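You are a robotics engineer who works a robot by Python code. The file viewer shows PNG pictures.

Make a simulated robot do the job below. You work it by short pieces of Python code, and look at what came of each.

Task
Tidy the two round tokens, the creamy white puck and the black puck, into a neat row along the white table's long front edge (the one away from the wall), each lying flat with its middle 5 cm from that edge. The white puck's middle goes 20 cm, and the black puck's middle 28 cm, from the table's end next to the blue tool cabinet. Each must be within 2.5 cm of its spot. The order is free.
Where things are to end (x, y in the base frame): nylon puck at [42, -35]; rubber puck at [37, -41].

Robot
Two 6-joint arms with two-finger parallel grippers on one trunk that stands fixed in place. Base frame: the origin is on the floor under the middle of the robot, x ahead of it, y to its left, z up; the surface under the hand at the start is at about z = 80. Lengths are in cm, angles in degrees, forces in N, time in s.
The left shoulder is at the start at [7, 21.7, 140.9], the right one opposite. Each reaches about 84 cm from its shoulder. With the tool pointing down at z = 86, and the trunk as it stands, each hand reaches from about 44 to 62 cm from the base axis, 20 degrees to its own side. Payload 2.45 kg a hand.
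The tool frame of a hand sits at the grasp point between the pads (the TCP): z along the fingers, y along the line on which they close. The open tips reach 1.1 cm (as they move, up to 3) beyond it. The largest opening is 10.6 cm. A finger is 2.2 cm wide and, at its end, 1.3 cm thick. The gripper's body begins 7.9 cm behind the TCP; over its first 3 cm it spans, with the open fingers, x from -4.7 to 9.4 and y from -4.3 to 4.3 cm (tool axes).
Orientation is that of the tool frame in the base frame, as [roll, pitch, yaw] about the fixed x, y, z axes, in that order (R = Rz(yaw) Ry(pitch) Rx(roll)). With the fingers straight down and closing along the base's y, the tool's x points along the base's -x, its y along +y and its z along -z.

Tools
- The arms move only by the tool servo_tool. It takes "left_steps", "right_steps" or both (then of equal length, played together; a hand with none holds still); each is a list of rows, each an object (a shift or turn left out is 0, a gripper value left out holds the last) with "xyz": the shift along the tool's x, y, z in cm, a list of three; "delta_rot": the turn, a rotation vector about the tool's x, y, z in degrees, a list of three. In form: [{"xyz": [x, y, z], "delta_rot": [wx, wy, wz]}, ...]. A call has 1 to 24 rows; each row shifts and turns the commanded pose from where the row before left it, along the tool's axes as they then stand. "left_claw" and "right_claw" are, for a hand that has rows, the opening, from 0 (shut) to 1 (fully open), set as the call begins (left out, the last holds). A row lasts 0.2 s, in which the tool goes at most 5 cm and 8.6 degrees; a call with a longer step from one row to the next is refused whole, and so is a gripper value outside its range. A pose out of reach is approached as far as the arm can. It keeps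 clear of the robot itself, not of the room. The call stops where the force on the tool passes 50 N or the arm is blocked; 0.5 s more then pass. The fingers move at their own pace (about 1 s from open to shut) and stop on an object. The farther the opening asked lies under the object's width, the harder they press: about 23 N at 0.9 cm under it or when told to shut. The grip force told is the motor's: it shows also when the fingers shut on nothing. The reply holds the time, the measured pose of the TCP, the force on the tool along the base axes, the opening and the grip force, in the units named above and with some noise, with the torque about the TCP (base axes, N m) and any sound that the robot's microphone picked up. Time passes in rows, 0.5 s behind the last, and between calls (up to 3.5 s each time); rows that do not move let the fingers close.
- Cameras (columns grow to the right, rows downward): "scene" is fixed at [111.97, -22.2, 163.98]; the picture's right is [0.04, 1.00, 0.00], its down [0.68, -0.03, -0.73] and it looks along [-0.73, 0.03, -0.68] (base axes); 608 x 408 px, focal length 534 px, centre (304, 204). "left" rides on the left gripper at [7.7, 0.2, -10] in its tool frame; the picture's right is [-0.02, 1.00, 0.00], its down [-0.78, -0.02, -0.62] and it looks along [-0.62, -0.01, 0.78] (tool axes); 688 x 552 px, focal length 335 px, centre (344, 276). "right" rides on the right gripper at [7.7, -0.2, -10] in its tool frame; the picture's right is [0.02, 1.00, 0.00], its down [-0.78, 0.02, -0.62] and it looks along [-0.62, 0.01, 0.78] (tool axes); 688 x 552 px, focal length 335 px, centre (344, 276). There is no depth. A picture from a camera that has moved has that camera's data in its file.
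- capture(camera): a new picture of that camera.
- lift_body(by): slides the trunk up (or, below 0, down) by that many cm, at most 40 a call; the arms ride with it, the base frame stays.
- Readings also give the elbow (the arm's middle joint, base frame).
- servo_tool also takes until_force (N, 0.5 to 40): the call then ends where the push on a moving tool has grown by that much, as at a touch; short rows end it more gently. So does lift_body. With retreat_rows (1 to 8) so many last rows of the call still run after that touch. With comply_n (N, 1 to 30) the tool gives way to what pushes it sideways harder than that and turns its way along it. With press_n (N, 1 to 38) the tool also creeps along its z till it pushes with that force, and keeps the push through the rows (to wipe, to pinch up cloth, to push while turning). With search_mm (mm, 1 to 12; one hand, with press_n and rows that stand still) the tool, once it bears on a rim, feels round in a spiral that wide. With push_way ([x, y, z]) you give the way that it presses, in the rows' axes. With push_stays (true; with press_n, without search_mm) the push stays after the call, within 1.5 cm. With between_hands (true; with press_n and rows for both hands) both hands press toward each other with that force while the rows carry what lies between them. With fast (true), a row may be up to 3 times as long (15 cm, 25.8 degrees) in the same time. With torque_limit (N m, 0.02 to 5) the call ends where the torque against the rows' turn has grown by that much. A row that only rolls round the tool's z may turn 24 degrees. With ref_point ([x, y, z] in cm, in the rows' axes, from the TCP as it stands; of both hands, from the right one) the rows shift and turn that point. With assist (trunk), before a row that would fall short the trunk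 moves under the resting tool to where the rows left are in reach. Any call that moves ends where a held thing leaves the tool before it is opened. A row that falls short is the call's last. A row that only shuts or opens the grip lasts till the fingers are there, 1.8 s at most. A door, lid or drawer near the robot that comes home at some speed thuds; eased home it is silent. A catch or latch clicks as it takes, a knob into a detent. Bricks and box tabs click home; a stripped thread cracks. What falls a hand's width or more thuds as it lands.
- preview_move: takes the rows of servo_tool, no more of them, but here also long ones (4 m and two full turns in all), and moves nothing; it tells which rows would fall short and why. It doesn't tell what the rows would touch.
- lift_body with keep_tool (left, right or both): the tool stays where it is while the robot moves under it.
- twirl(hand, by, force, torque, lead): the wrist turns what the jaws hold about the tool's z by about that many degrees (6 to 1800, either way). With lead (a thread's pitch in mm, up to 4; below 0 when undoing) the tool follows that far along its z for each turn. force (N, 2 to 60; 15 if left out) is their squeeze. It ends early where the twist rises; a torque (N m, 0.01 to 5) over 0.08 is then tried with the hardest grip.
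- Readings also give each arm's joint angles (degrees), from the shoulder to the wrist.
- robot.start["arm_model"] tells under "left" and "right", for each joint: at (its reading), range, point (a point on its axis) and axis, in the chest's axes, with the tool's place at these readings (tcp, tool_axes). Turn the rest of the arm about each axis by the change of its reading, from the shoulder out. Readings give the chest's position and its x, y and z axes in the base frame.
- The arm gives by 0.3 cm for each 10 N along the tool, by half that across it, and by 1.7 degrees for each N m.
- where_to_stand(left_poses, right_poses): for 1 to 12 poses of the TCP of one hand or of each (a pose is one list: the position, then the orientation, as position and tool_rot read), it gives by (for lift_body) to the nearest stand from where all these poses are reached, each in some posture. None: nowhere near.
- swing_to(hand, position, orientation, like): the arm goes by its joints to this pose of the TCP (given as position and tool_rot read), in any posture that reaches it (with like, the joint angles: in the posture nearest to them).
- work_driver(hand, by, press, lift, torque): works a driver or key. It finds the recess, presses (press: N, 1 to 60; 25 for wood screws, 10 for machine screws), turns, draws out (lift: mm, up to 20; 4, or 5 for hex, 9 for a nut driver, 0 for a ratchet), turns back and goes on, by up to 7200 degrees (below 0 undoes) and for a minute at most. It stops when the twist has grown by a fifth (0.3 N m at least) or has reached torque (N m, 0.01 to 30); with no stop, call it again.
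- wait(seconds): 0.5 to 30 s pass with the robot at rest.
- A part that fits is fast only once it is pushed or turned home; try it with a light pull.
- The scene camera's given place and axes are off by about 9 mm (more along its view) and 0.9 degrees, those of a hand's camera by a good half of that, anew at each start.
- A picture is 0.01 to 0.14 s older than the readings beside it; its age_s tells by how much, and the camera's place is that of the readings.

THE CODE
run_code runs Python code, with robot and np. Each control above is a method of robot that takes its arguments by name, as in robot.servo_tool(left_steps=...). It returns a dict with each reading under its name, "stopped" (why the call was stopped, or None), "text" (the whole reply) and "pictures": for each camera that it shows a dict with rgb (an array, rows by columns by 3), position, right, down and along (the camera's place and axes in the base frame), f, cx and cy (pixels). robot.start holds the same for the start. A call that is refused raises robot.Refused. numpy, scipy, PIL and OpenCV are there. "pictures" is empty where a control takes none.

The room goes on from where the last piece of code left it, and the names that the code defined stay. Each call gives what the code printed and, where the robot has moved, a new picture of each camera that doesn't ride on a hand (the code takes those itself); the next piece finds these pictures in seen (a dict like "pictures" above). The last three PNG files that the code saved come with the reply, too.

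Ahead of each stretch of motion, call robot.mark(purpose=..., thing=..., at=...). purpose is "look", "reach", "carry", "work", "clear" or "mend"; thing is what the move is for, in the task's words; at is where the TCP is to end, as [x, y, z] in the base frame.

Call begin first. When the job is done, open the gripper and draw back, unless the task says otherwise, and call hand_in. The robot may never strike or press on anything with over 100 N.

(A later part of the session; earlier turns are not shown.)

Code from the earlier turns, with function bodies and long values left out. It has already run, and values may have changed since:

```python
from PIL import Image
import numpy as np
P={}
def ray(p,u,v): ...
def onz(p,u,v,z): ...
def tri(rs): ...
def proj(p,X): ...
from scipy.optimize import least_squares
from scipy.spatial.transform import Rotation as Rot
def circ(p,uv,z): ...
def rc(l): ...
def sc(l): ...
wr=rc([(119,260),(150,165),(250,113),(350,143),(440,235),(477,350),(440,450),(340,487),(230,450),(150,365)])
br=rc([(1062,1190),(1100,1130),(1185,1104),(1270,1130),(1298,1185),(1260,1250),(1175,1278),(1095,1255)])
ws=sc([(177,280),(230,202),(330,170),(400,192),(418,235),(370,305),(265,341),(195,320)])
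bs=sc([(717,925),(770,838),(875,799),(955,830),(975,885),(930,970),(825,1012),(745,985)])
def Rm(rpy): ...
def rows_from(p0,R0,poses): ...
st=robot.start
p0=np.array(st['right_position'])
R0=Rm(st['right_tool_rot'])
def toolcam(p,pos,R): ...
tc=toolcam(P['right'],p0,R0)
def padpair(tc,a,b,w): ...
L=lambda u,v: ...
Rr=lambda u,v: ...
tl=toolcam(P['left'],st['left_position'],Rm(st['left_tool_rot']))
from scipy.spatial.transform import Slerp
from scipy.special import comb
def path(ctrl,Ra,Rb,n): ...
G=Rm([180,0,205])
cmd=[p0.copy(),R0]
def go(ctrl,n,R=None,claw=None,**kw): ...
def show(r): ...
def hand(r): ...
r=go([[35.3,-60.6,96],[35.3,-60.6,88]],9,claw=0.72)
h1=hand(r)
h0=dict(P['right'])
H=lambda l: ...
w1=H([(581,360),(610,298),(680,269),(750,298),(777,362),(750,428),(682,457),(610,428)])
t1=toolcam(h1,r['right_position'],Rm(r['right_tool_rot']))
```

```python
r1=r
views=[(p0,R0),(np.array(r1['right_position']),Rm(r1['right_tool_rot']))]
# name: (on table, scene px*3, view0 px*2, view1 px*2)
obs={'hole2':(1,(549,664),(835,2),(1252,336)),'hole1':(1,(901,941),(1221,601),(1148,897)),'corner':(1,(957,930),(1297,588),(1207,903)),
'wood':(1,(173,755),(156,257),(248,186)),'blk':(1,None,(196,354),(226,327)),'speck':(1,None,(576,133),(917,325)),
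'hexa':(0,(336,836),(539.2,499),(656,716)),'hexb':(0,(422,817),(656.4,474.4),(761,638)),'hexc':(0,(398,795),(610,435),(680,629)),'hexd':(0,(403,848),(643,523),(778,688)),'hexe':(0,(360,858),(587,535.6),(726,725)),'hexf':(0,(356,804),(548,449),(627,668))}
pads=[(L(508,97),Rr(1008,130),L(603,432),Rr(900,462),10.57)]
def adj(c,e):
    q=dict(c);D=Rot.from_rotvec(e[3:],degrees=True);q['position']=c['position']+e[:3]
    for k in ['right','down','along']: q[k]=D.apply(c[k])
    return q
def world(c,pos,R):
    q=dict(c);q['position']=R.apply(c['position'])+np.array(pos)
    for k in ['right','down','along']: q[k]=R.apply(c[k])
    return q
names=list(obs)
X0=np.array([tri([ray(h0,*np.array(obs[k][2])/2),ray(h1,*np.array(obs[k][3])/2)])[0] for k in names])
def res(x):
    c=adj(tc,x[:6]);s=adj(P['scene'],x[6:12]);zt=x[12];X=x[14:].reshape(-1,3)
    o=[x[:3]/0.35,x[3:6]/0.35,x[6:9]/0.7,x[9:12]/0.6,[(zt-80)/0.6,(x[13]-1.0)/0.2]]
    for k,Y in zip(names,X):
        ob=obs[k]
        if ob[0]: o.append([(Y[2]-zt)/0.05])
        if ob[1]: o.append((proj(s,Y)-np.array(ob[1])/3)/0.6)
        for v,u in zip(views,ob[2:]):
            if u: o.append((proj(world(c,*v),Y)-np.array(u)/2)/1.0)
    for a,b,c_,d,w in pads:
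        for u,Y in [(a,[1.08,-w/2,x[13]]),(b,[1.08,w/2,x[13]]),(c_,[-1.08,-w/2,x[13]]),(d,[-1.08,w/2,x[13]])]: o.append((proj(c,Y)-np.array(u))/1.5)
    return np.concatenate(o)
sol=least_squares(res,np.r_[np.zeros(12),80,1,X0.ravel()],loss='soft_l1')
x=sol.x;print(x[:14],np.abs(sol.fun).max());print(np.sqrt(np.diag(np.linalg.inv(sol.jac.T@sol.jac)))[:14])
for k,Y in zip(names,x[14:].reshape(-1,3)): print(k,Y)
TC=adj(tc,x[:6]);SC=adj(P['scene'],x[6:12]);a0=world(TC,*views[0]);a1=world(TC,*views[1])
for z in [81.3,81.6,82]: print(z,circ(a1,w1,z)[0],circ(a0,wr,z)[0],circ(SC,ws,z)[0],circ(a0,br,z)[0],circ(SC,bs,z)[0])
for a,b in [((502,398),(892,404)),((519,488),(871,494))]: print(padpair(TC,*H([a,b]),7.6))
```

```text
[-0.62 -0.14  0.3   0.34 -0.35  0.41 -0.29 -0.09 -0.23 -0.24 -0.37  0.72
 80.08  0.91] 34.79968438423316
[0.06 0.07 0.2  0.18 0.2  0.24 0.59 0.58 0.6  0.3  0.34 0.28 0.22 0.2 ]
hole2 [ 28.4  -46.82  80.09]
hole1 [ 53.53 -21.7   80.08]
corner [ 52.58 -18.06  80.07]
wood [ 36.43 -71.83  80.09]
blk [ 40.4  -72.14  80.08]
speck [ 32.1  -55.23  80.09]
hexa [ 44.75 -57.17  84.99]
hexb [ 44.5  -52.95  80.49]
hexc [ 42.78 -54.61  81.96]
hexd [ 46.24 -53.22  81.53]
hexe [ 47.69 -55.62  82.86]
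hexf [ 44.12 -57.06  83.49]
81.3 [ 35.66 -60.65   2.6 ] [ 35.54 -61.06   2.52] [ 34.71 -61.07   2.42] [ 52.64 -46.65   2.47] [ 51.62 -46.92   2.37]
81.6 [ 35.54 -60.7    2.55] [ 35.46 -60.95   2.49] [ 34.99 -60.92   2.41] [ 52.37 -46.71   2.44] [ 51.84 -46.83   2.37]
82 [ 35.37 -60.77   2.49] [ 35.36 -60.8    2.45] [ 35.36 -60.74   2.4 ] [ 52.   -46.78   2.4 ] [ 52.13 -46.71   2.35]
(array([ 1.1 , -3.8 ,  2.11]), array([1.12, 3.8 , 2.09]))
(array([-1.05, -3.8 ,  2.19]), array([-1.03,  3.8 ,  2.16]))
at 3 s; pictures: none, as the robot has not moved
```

```python
obs.update({'hexa':(0,(335.4,835.5),(539,499),(627,668)),'hexb':(0,(422,816.6),(656.4,474.4),(778,688)),'hexc':(0,(399,794),(610,435),(761,638)),'hexd':(0,(403.5,849),(643,523),(726,725)),'hexe':(0,(359.4,858.6),(587,535.6),(656,716)),'hexf':(0,(355.5,803.4),(548,449),(680,629))})
sol=least_squares(res,np.r_[np.zeros(12),80,1,X0.ravel()],loss='soft_l1')
x=sol.x;print(x[:14],np.abs(sol.fun).max());print(np.sqrt(np.diag(np.linalg.inv(sol.jac.T@sol.jac)))[:14])
for k,Y in zip(names,x[14:].reshape(-1,3)): print(k,Y)
TC=adj(tc,x[:6]);SC=adj(P['scene'],x[6:12]);a0=world(TC,*views[0]);a1=world(TC,*views[1]);zt=x[12]
for z in [81.6,82,82.3]: print(z,circ(a1,w1,z)[0],circ(a0,wr,z)[0],circ(SC,ws,z)[0],circ(a0,br,z)[0],circ(SC,bs,z)[0])
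for a,b in [((502,398),(892,404)),((519,488),(871,494))]: print(padpair(TC,*H([a,b]),7.6))
cor=x[14:].reshape(-1,3)[2][:2]
for e in [onz(a0,985/2,0,zt),onz(a1,688,175,zt),onz(SC,130,494/3,zt)]:
    u=e[:2]-cor;u/=np.linalg.norm(u);nn=np.array([-u[1],u[0]]);print(u,cor+20*u+5*nn,cor+28*u+5*nn)
```

```text
[-0.62 -0.14  0.3   0.36 -0.36  0.35 -0.21 -0.3  -0.24 -0.13 -0.29  0.7
 80.1   0.91] 1.7697443140399223
[0.06 0.07 0.2  0.17 0.19 0.23 0.53 0.58 0.57 0.29 0.33 0.28 0.22 0.2 ]
hole2 [ 28.39 -46.84  80.11]
hole1 [ 53.47 -21.73  80.1 ]
corner [ 52.51 -18.1   80.09]
wood [ 36.44 -71.82  80.11]
blk [ 40.41 -72.13  80.1 ]
speck [ 32.1  -55.24  80.11]
hexa [ 45.83 -57.82  82.5 ]
hexb [ 44.43 -52.55  82.5 ]
hexc [ 42.47 -54.41  82.54]
hexd [ 47.09 -53.22  82.53]
hexe [ 47.79 -55.83  82.55]
hexf [ 43.2  -57.06  82.59]
81.6 [ 35.54 -60.71   2.55] [ 35.48 -60.96   2.49] [ 34.94 -60.97   2.42] [ 52.36 -46.7    2.44] [ 51.79 -46.87   2.37]
82 [ 35.38 -60.78   2.49] [ 35.37 -60.81   2.45] [ 35.31 -60.78   2.4 ] [ 52.   -46.77   2.4 ] [ 52.09 -46.75   2.36]
82.3 [ 35.25 -60.83   2.44] [ 35.3  -60.69   2.42] [ 35.59 -60.64   2.39] [ 51.72 -46.82   2.38] [ 52.31 -46.67   2.35]
(array([ 1.09, -3.81,  2.11]), array([1.13, 3.79, 2.09]))
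(array([-1.05, -3.79,  2.19]), array([-1.03,  3.81,  2.17]))
[-0.71 -0.71] [ 41.86 -35.75] [ 36.19 -41.39]
[-0.71 -0.71] [ 41.89 -35.76] [ 36.23 -41.41]
[-0.71 -0.71] [ 41.94 -35.79] [ 36.29 -41.46]
at 3 s; pictures: none, as the robot has not moved
```

```python
def hand(r):
    p=dict(robot.capture(camera='right')['pictures']['right'])
    q=world(TC,r['right_position'],Rm(r['right_tool_rot']));q['rgb']=p['rgb']
    Image.fromarray(p['rgb']).resize((1376,1104),Image.BICUBIC).save('r.png');return q
cmd[0]=np.array(r['right_position'])
robot.mark(purpose='reach',thing='white puck',at=[35.4,-60.8,83.3])
r=go([[35.4,-60.8,86],[35.4,-60.8,83.3]],5)
err=np.array(r['right_position'])-[35.4,-60.8,83.3]
if not r['stopped'] and np.linalg.norm(err[:2])<0.6 and abs(err[2])<0.45:
    r=robot.servo_tool(right_steps=[{'xyz':[0,0,0]}],right_claw=0.35);show(r)
h2=hand(r)
```

```text
{'stopped': None, 't': 4.7, 'right_position': [35.57, -60.92, 83.19], 'right_tool_rot': [179.9, 0.0, -155.0], 'right_wrist_force': [-0.5, 0.5, -0.5], 'right_ft_torque': [0.02, 0.02, -0.02], 'right_grip_width': 7.6, 'right_grasp_force': 0.1, 'right_joint angles': [9.3, 44.5, 0.0, 41.5, 49.8, -65.0, -60.4], 'right_elbow': [13.42, -42.47, 120.48], "right joints allow a turn about the tool's z of": [230.0, -110.0], 'chest position': [0.3, -0.18, 140.92]}
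{'stopped': None, 't': 5.4, 'right_position': [35.6, -60.9, 83.23], 'right_tool_rot': [-179.7, -0.1, -155.0], 'right_wrist_force': [0.1, 0.0, 1.0], 'right_mean force': [-0.06, -0.07, 0.32], 'right_ft_torque': [0.0, -0.04, -0.01], 'right_grip_width': 4.97, 'right_grasp_force': 22.5, 'right_joint angles': [9.0, 44.5, 0.0, 42.2, 49.3, -65.0, -59.7], 'right_elbow': [13.26, -42.69, 120.12], "right joints allow a turn about the tool's z of": [230.0, -110.0], 'chest position': [0.28, -0.17, 140.92]}
at 5 s; pictures: scene, r.png
```

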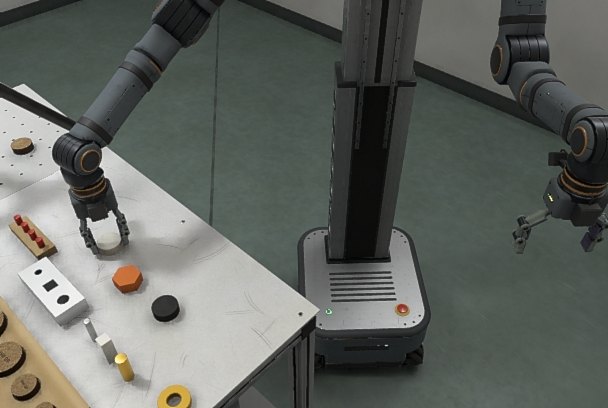

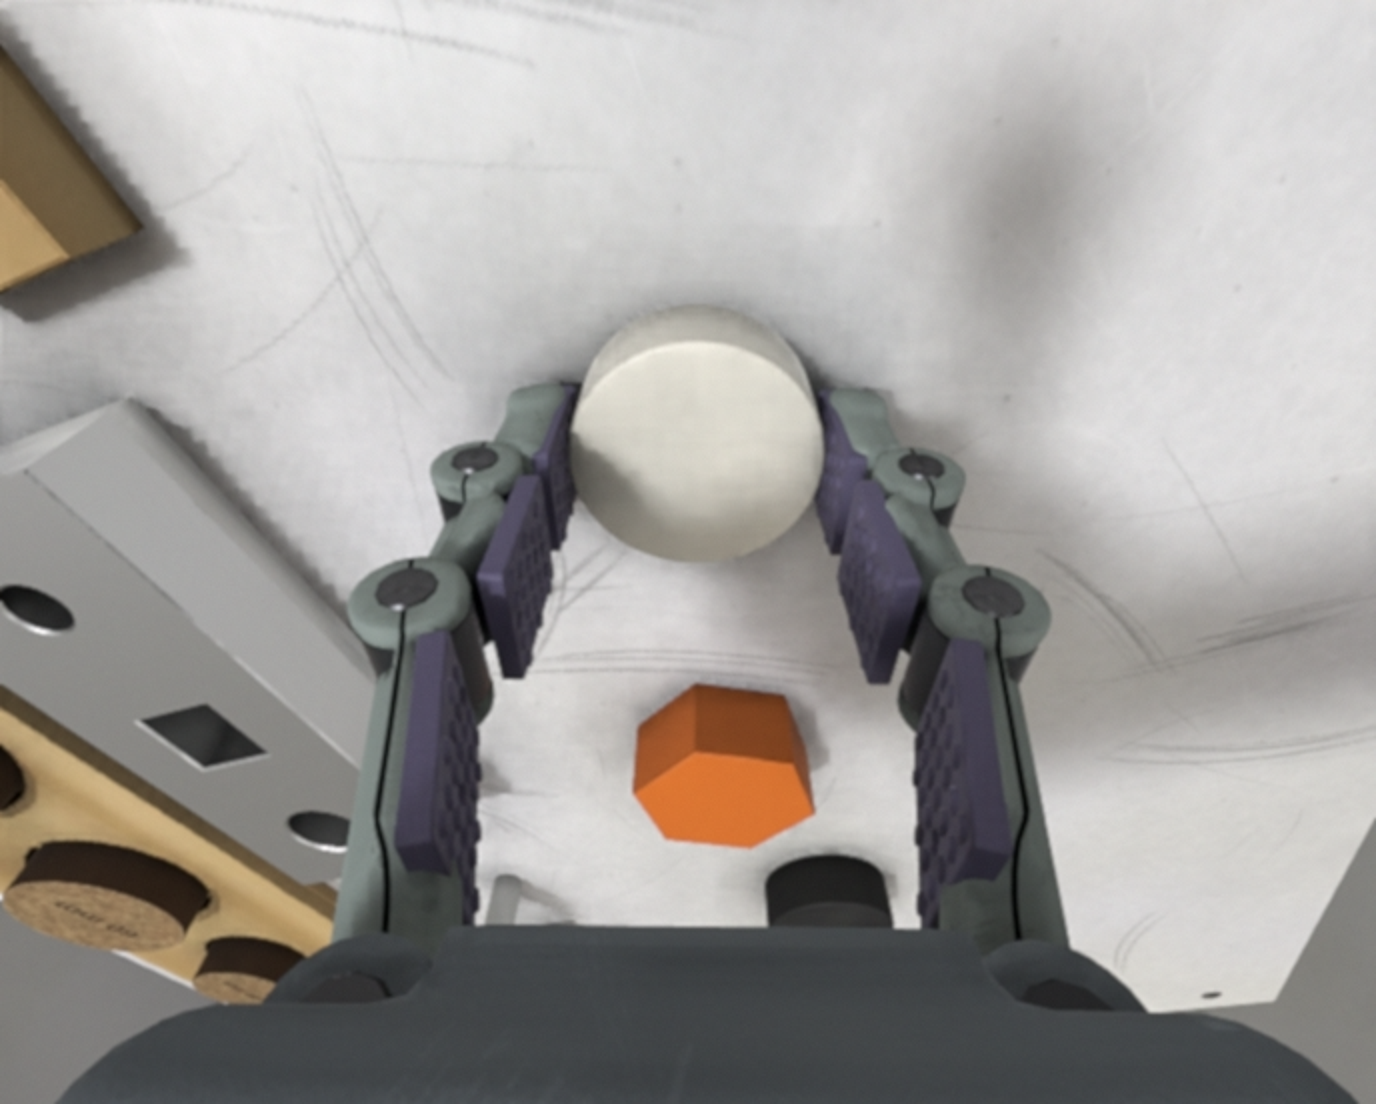

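```python
cmd[0]=np.array([35.6,-60.92,83.15])
robot.mark(purpose='carry',thing='white puck',at=[42.2,-35.2,83.1])
r=go([[35.6,-60.92,92],[42.2,-35.2,92],[42.2,-35.2,83.1]],16)
h3=hand(r)
```

```text
{'stopped': 'stopped in row 9 (right hand): the held thing left the tool; the commanded pose is now the measured one', 't': 7.5, 'right_position': [38.88, -47.8, 90.12], 'right_tool_rot': [-179.7, -0.1, -155.0], 'right_wrist_force': [-0.5, 0.4, -1.6], 'right_ft_torque': [-0.03, 0.01, -0.02], 'right_grip_width': 3.68, 'right_grasp_force': 0.1, 'right_joint angles': [-6.8, 46.1, 0.0, 84.1, 46.4, -78.9, -29.2], 'right_elbow': [7.64, -43.04, 120.07], "right joints allow a turn about the tool's z of": [200.0, -140.0], 'chest position': [0.33, -0.12, 140.86]}
at 8 s; pictures: scene, r.png
```

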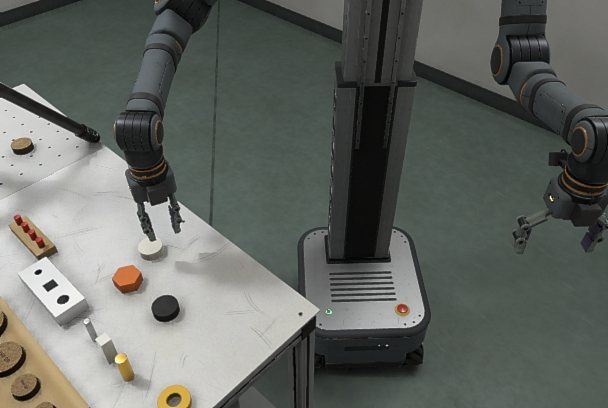

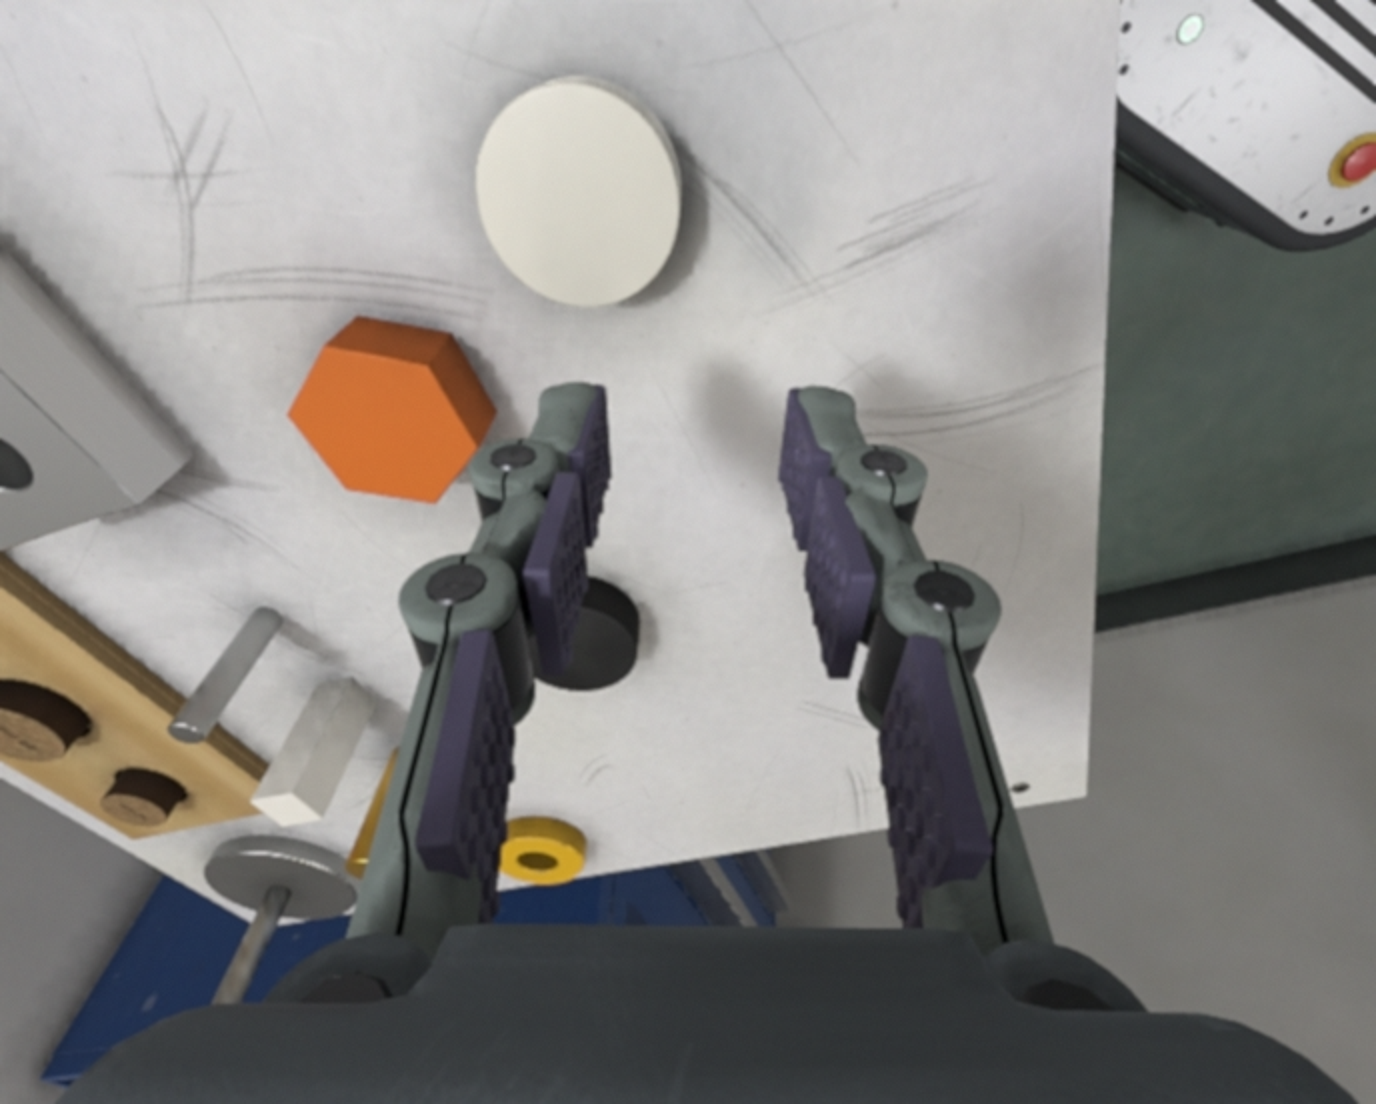

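```python
print(r['text'])
w3=H([(476,182),(505,108),(572,81),(645,115),(680,200),(655,275),(588,306),(510,266)])
for z in [81.7,82,82.3]: print(z,circ(h3,w3,z))
w2=H([(572,445),(610,370),(698,341),(785,372),(823,450),(785,532),(698,562),(610,528)])
for z in [81.7,82,82.3]: print('held',z,circ(h2,w2,z))
print(padpair(TC,*H([(581,384),(818,389)]),4.97),padpair(TC,*H([(605,387),(790,390)]),3.68),padpair(TC,*H([(611,474),(779,477)]),3.68))
for u in [(288,414),(327,345),(430,364),(478,447),(434,504)]: print(onz(h3,u[0]/2,u[1]/2,82.53))
h3b=hand(r)
Image.fromarray(seen['scene']['rgb']).crop((90,190,230,335)).resize((1120,1160),Image.BICUBIC).save('s.png')
Image.fromarray(h2['rgb']).crop((200,130,500,360)).resize((1500,1150),Image.BICUBIC).save('g.png')
```

```text
t: 7.5
left_position: [53.26, 21.67, 97.35]
left_tool_rot: [179.9, -0.1, 179.9]
left_wrist_force: [-0.1, 0.2, 0.5]
left_ft_torque: [-0.01, -0.02, 0.0]
left_grip_width: 10.59
left_grasp_force: 0.1
left_joint angles: [22.1, 0.0, 0.0, 81.7, -0.1, -103.8, -0.1]
left_elbow: [20.81, 21.76, 114.49]
right_position: [38.88, -47.8, 90.12]
right_tool_rot: [-179.7, -0.1, -155.0]
right_wrist_force: [-0.5, 0.4, -1.6]
right_ft_torque: [-0.03, 0.01, -0.02]
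right_grip_width: 3.68
right_grasp_force: 0.1
right_joint angles: [-6.8, 46.1, 0.0, 84.1, 46.4, -78.9, -29.2]
right_elbow: [7.64, -43.04, 120.07]
right joints allow a turn about the tool's z of: [200.0, -140.0]
trunk travel left (down, up): [-88.2, 5.8]
chest position: [0.33, -0.12, 140.86]
chest axes: [[1.0, -0.0001, -0.0026], [0.0001, 1.0, 0.0007], [0.0026, -0.0007, 1.0]]
stopped in row 9 (right hand): the held thing left the tool; the commanded pose is now the measured one
81.7 (array([ 37.18, -51.91,   2.5 ]), np.float64(0.026613612378646234))
82 (array([ 37.1 , -51.89,   2.46]), np.float64(0.026178426359723783))
82.3 (array([ 37.03, -51.87,   2.42]), np.float64(0.025743240308975235))
held 81.7 (array([ 35.56, -60.89,   2.49]), np.float64(0.042069719023875685))
held 82 (array([ 35.4 , -60.97,   2.43]), np.float64(0.040968068462875706))
held 82.3 (array([ 35.23, -61.05,   2.36]), np.float64(0.039866417886796235))
(array([ 0.9 , -2.43,  3.22]), array([0.9 , 2.54, 3.19])) (array([ 1.17, -1.84,  2.51]), array([1.19, 1.84, 2.5 ])) (array([-0.9 , -1.84,  2.57]), array([-0.89,  1.84,  2.56]))
[ 45.91 -57.56  82.53]
[ 43.25 -56.81  82.53]
[ 42.55 -54.18  82.53]
[ 44.53 -52.31  82.53]
[ 47.2  -53.03  82.53]
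at 8 s; pictures: r.png, s.png, g.png
```

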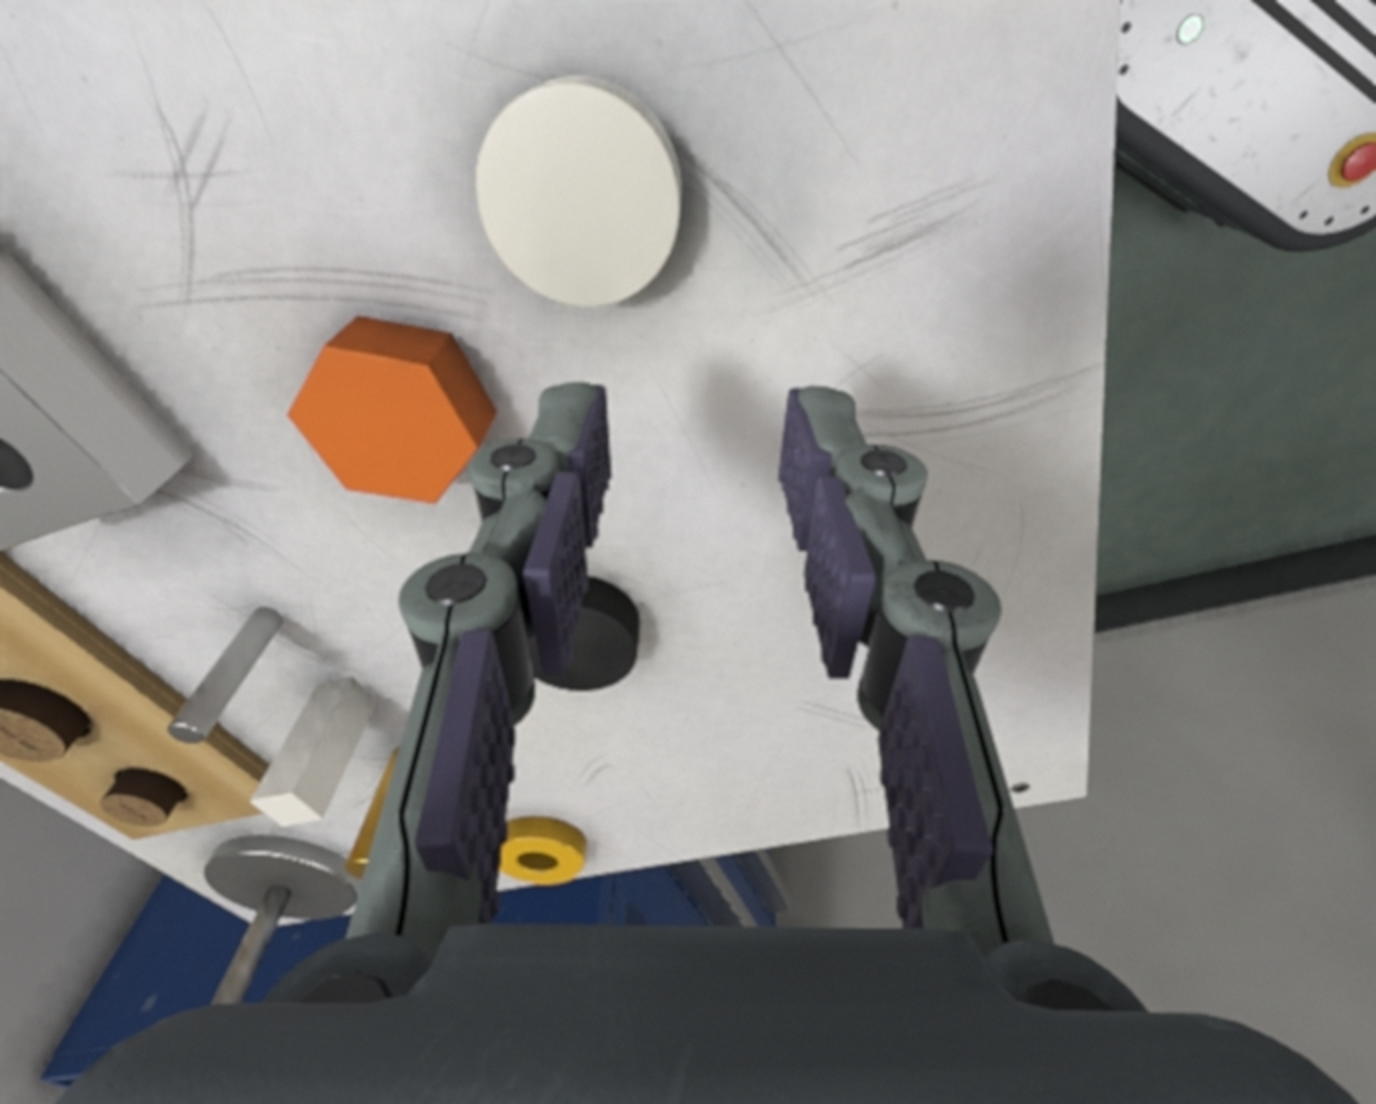

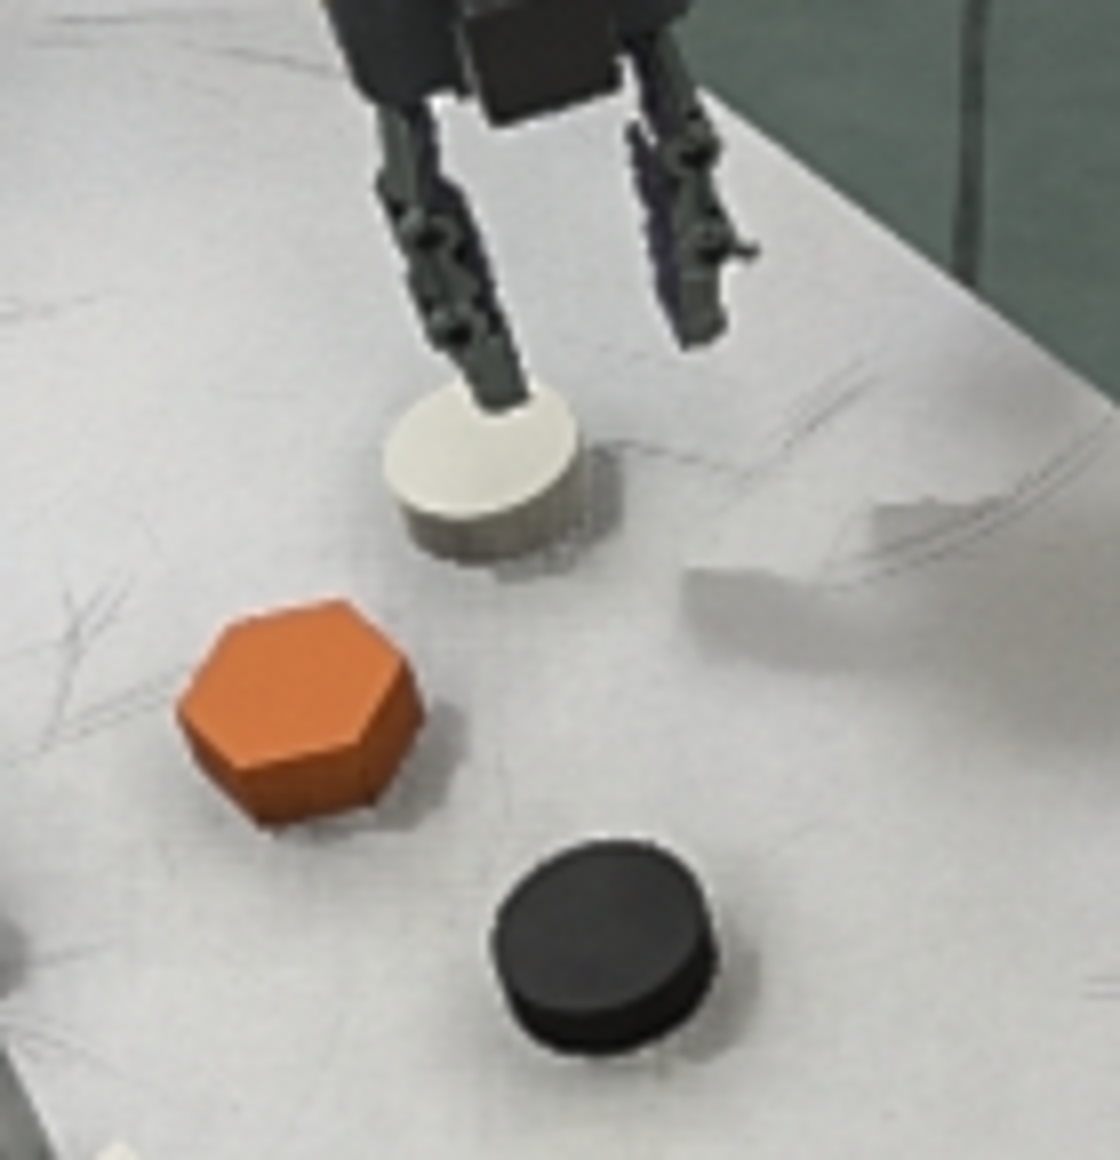

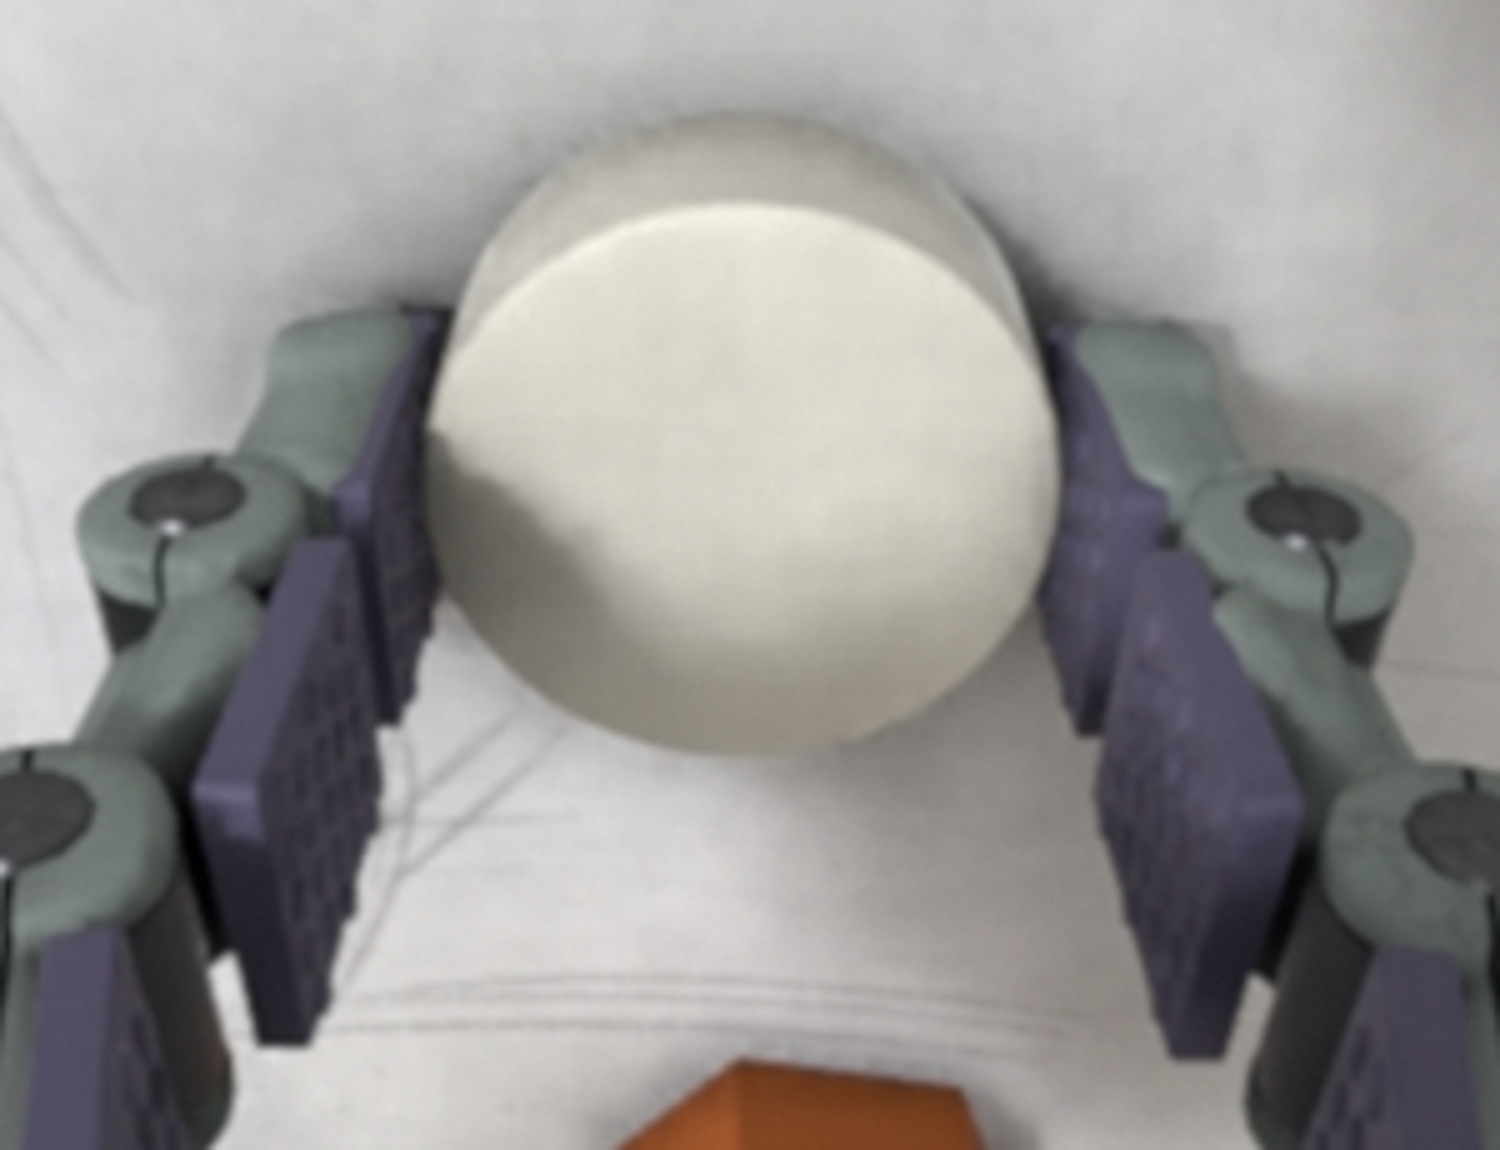

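```python
robot.mark(purpose='mend',thing='white puck',at=[37.15,-51.9,83.0])
r=go([[37.15,-51.9,89.5],[37.15,-51.9,87],[37.15,-51.9,83.0]],9,claw=0.72)
err=np.array(r['right_position'])-[37.15,-51.9,83.0]
if not r['stopped'] and np.linalg.norm(err[:2])<0.5 and abs(err[2])<0.3:
    r=robot.servo_tool(right_steps=[{'xyz':[0,0,0]}],right_claw=0.3);show(r)
h4=hand(r)
```

```text
{'stopped': None, 't': 9.8, 'right_position': [37.12, -52.0, 83.13], 'right_tool_rot': [179.8, -0.2, -155.0], 'right_wrist_force': [-0.3, -0.1, -0.3], 'right_ft_torque': [0.02, 0.02, -0.01], 'right_grip_width': 7.61, 'right_grasp_force': 0.2, 'right_joint angles': [-1.4, 40.7, 0.0, 64.4, 44.1, -69.5, -42.5], 'right_elbow': [9.4, -41.07, 118.12], "right joints allow a turn about the tool's z of": [210.0, -130.0], 'chest position': [0.22, -0.14, 140.9]}
{'stopped': None, 't': 10.5, 'right_position': [37.07, -51.97, 83.12], 'right_tool_rot': [179.7, -0.2, -155.0], 'right_wrist_force': [0.6, -0.5, 0.6], 'right_mean force': [-0.08, 0.11, -0.14], 'right_ft_torque': [0.0, 0.01, -0.03], 'right_grip_width': 4.96, 'right_grasp_force': 22.9, 'right_joint angles': [-1.5, 40.7, 0.0, 64.5, 44.2, -69.6, -42.5], 'right_elbow': [9.4, -41.07, 118.12], "right joints allow a turn about the tool's z of": [210.0, -130.0], 'chest position': [0.22, -0.14, 140.9]}
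at 11 s; pictures: scene, r.png
```

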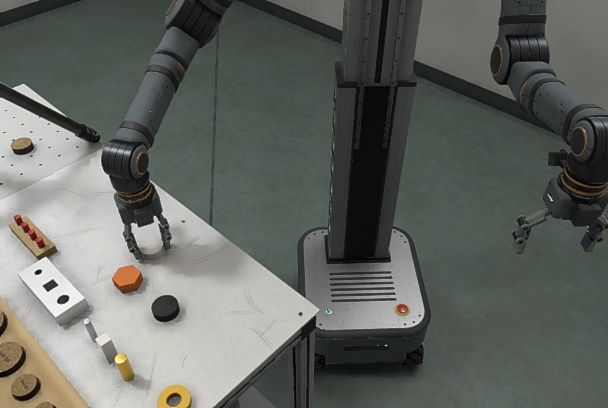

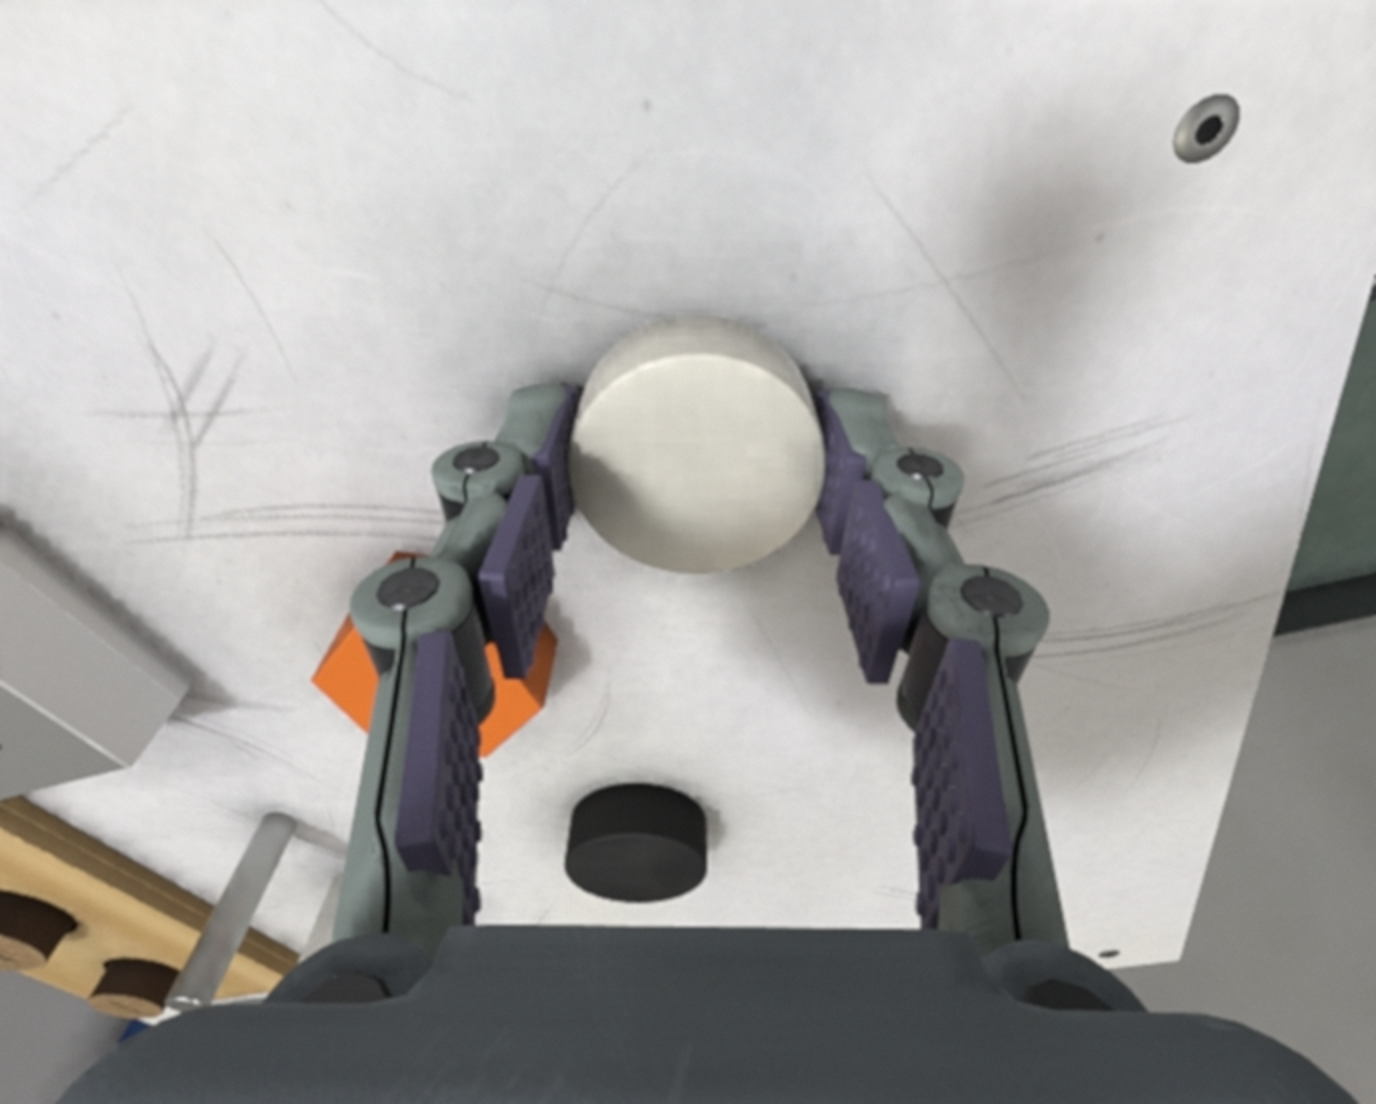

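```python
robot.mark(purpose='carry',thing='white puck',at=[42.15,-35.25,83.0])
r=go([[37.15,-51.9,86.2],[42.15,-35.25,86.2],[42.15,-35.25,82.97]],16)
h5=hand(r)
```

```text
{'stopped': None, 't': 14.1, 'right_position': [42.15, -35.12, 83.05], 'right_tool_rot': [179.9, 0.2, -155.1], 'right_wrist_force': [0.8, 0.6, 3.6], 'right_ft_torque': [0.03, 0.04, 0.01], 'right_grip_width': 4.96, 'right_grasp_force': 23.0, 'right_joint angles': [1.6, 20.1, 0.0, 77.9, 20.6, -80.0, -29.3], 'right_elbow': [10.61, -31.71, 113.07], "right joints allow a turn about the tool's z of": [200.0, -140.0], 'chest position': [0.4, -0.05, 140.77]}
at 14 s; pictures: scene, r.png
```

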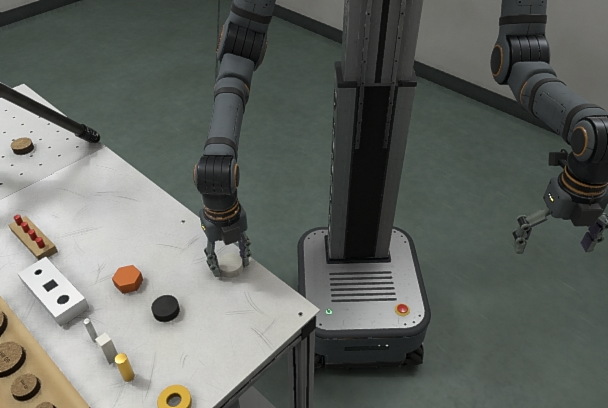

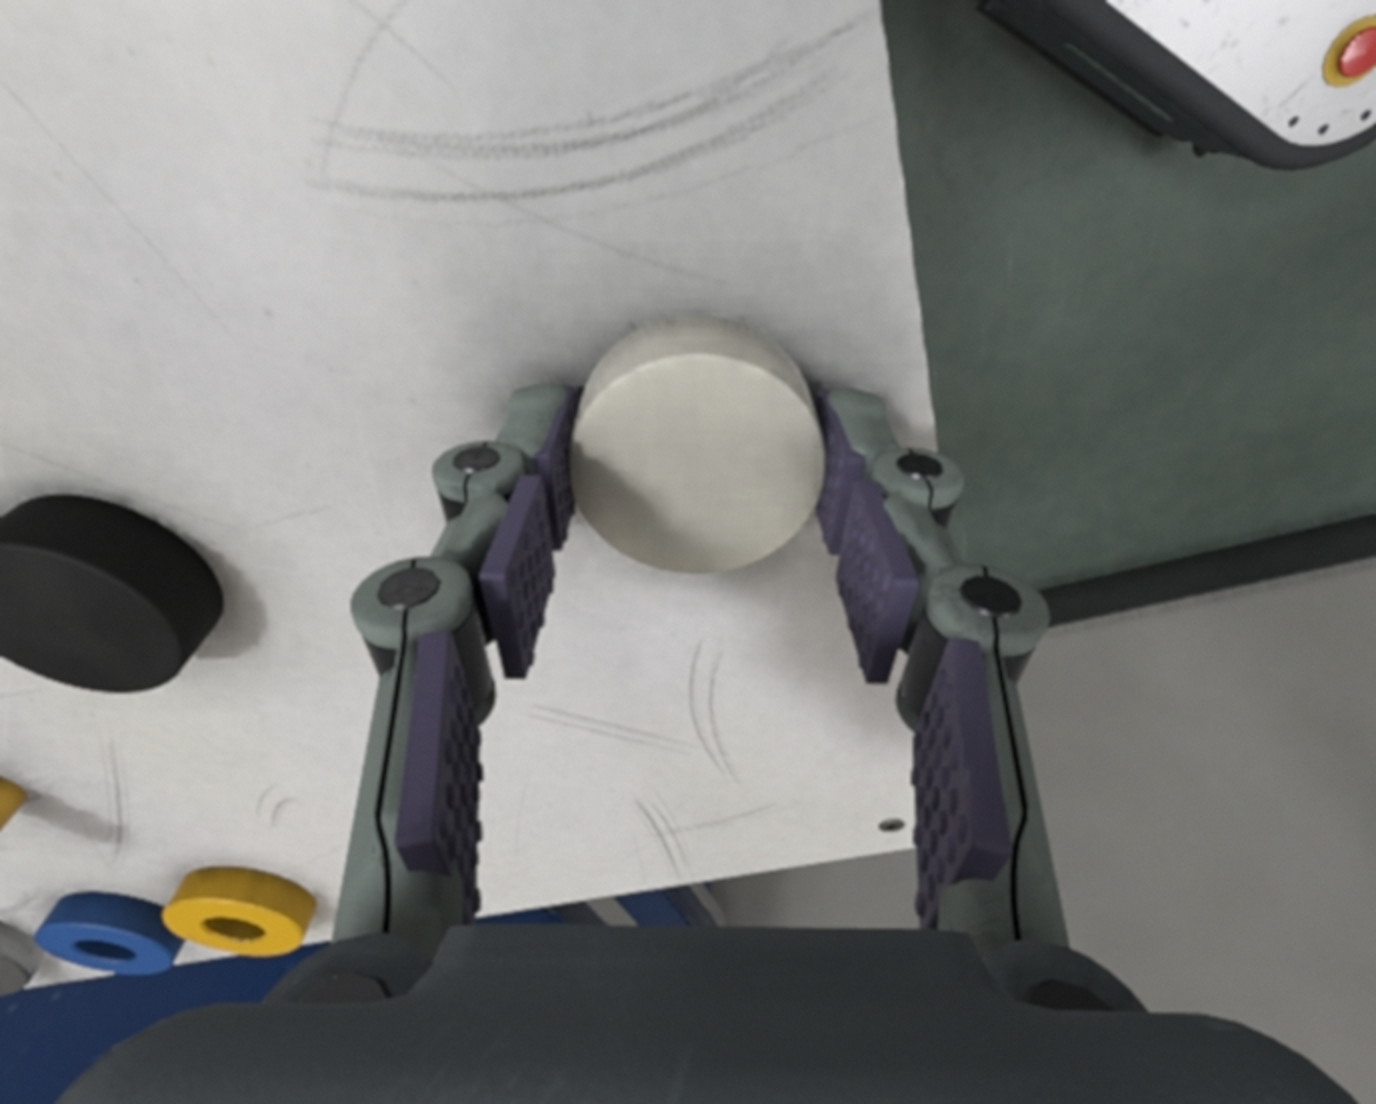

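```python
robot.mark(purpose='clear',thing='white puck',at=[42.15,-35.25,83.0])
r=robot.servo_tool(right_steps=[{'xyz':[0,0,0]}],right_claw=0.72);show(r)
assert r['right_grip_width']>7
robot.mark(purpose='reach',thing='black puck',at=[52.0,-46.75,83.05])
r=go([[42.15,-35.25,89],[42.15,-35.25,90],[52,-46.75,91],[52,-46.75,86.5]],12)
h6=hand(r)
```

```text
{'stopped': None, 't': 16.0, 'right_position': [42.14, -35.12, 83.03], 'right_tool_rot': [179.9, 0.2, -155.1], 'right_wrist_force': [-0.7, 0.1, -0.2], 'right_mean force': [-0.1, 0.01, 0.27], 'right_ft_torque': [-0.02, 0.0, 0.01], 'right_grip_width': 7.65, 'right_grasp_force': 0.1, 'right_joint angles': [1.5, 20.2, 0.0, 78.1, 20.6, -80.1, -29.2], 'right_elbow': [10.61, -31.71, 113.07], "right joints allow a turn about the tool's z of": [200.0, -140.0], 'chest position': [0.44, -0.14, 140.83]}
{'stopped': None, 't': 19.0, 'right_position': [51.98, -46.7, 86.58], 'right_tool_rot': [179.8, 0.2, -155.1], 'right_wrist_force': [0.2, -0.7, 0.2], 'right_ft_torque': [0.0, -0.06, 0.03], 'right_grip_width': 7.65, 'right_grasp_force': 0.0, 'right_joint angles': [32.5, 26.0, 0.0, 37.6, 22.9, -74.0, -46.3], 'right_elbow': [24.03, -34.89, 119.97], "right joints allow a turn about the tool's z of": [210.0, -120.0], 'chest position': [0.39, -0.05, 140.9]}
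at 19 s; pictures: scene, r.png
```

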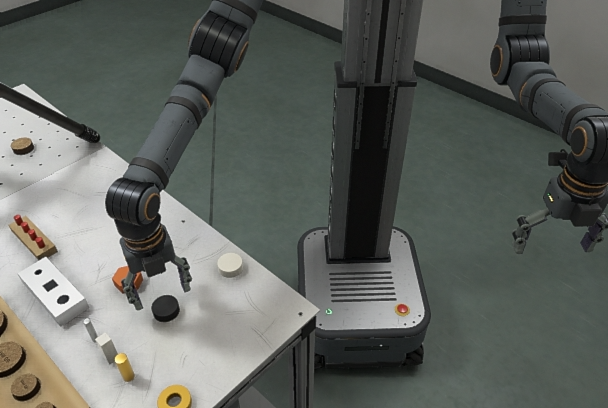

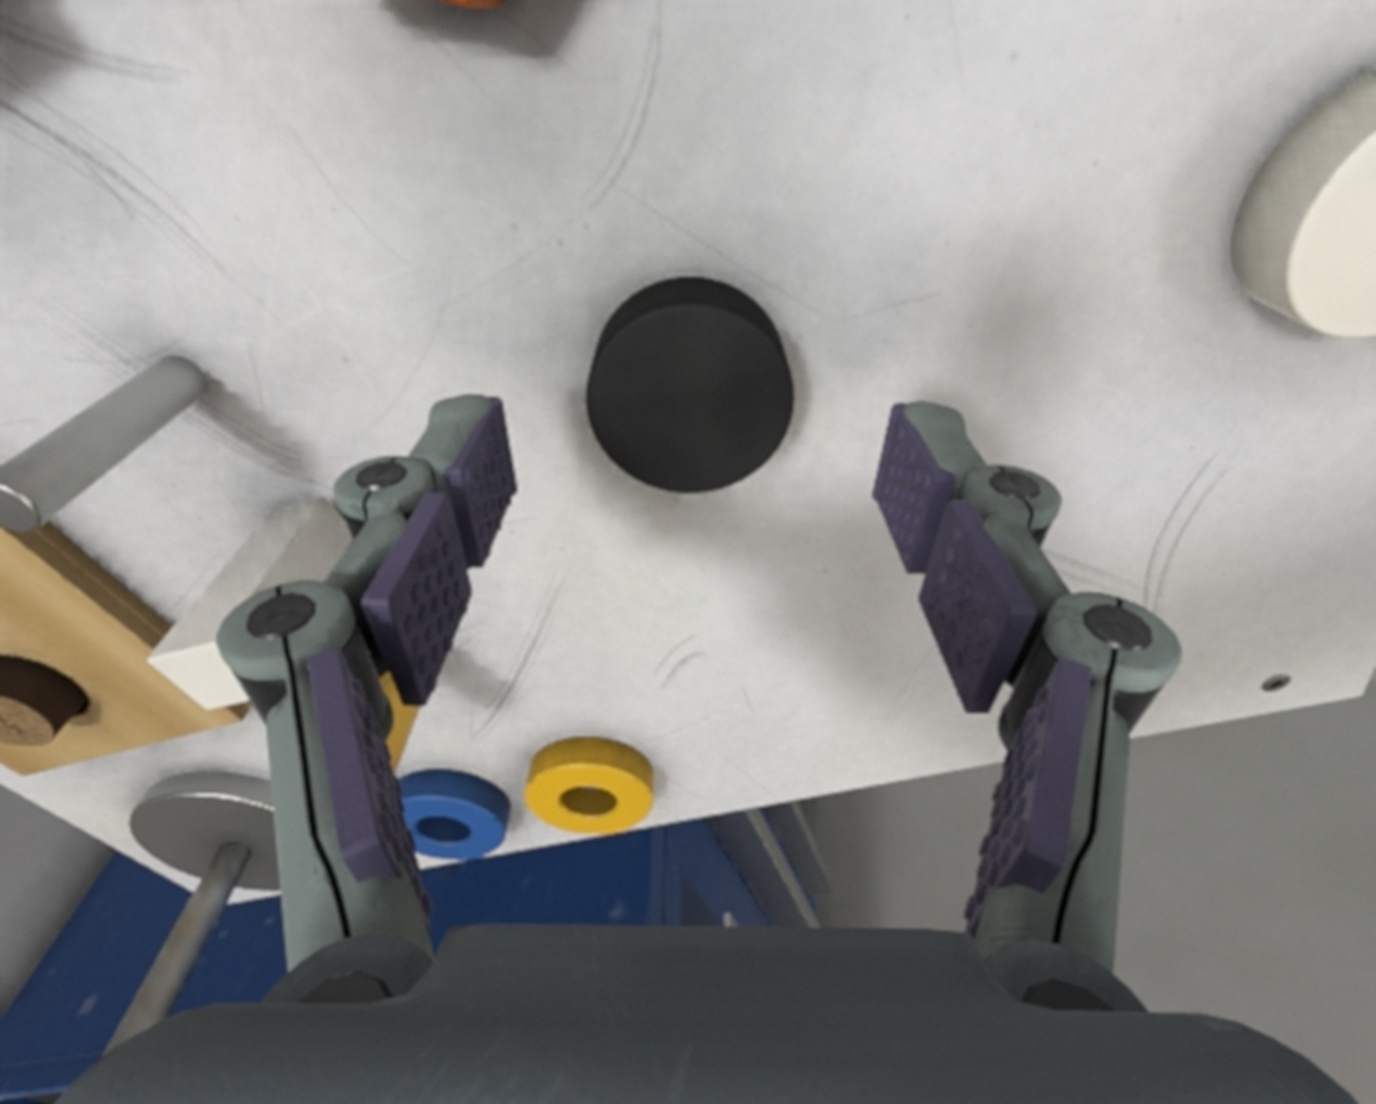

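```python
b6=H([(587,396),(618,330),(690,303),(763,331),(794,398),(763,465),(690,492),(618,464)])
c,e=circ(h6,b6,82.0);print(c,e)
assert np.linalg.norm(c[:2]-[52,-46.75])<0.7
tg=[float(c[0]),float(c[1]),83.05]
robot.mark(purpose='reach',thing='black puck',at=tg)
r=go([tg],4)
err=np.array(r['right_position'])-tg
if not r['stopped'] and np.linalg.norm(err[:2])<0.5 and abs(err[2])<0.35:
    r=robot.servo_tool(right_steps=[{'xyz':[0,0,0]}],right_claw=0.3);show(r)
h7=hand(r)
```

```text
[ 52.27 -46.68   2.43] 0.01367039845937601
{'stopped': None, 't': 20.4, 'right_position': [52.41, -46.63, 83.89], 'right_tool_rot': [179.8, 0.1, -154.9], 'right_wrist_force': [-1.0, 0.2, 0.3], 'right_ft_torque': [0.02, -0.03, 0.02], 'right_grip_width': 7.65, 'right_grasp_force': 0.1, 'right_joint angles': [47.5, 23.8, 0.0, 8.3, 18.7, -59.6, -52.7], 'right_elbow': [28.97, -33.65, 124.37], 'right hand out of reach, approached as far as the arm can': 'row 3 (row 3: the arm is stretched; short by 0.4 cm and 0.0 degrees)', "right joints allow a turn about the tool's z of": [220.0, -120.0], 'chest position': [0.32, -0.11, 140.81]}
at 20 s; pictures: scene, r.png
```

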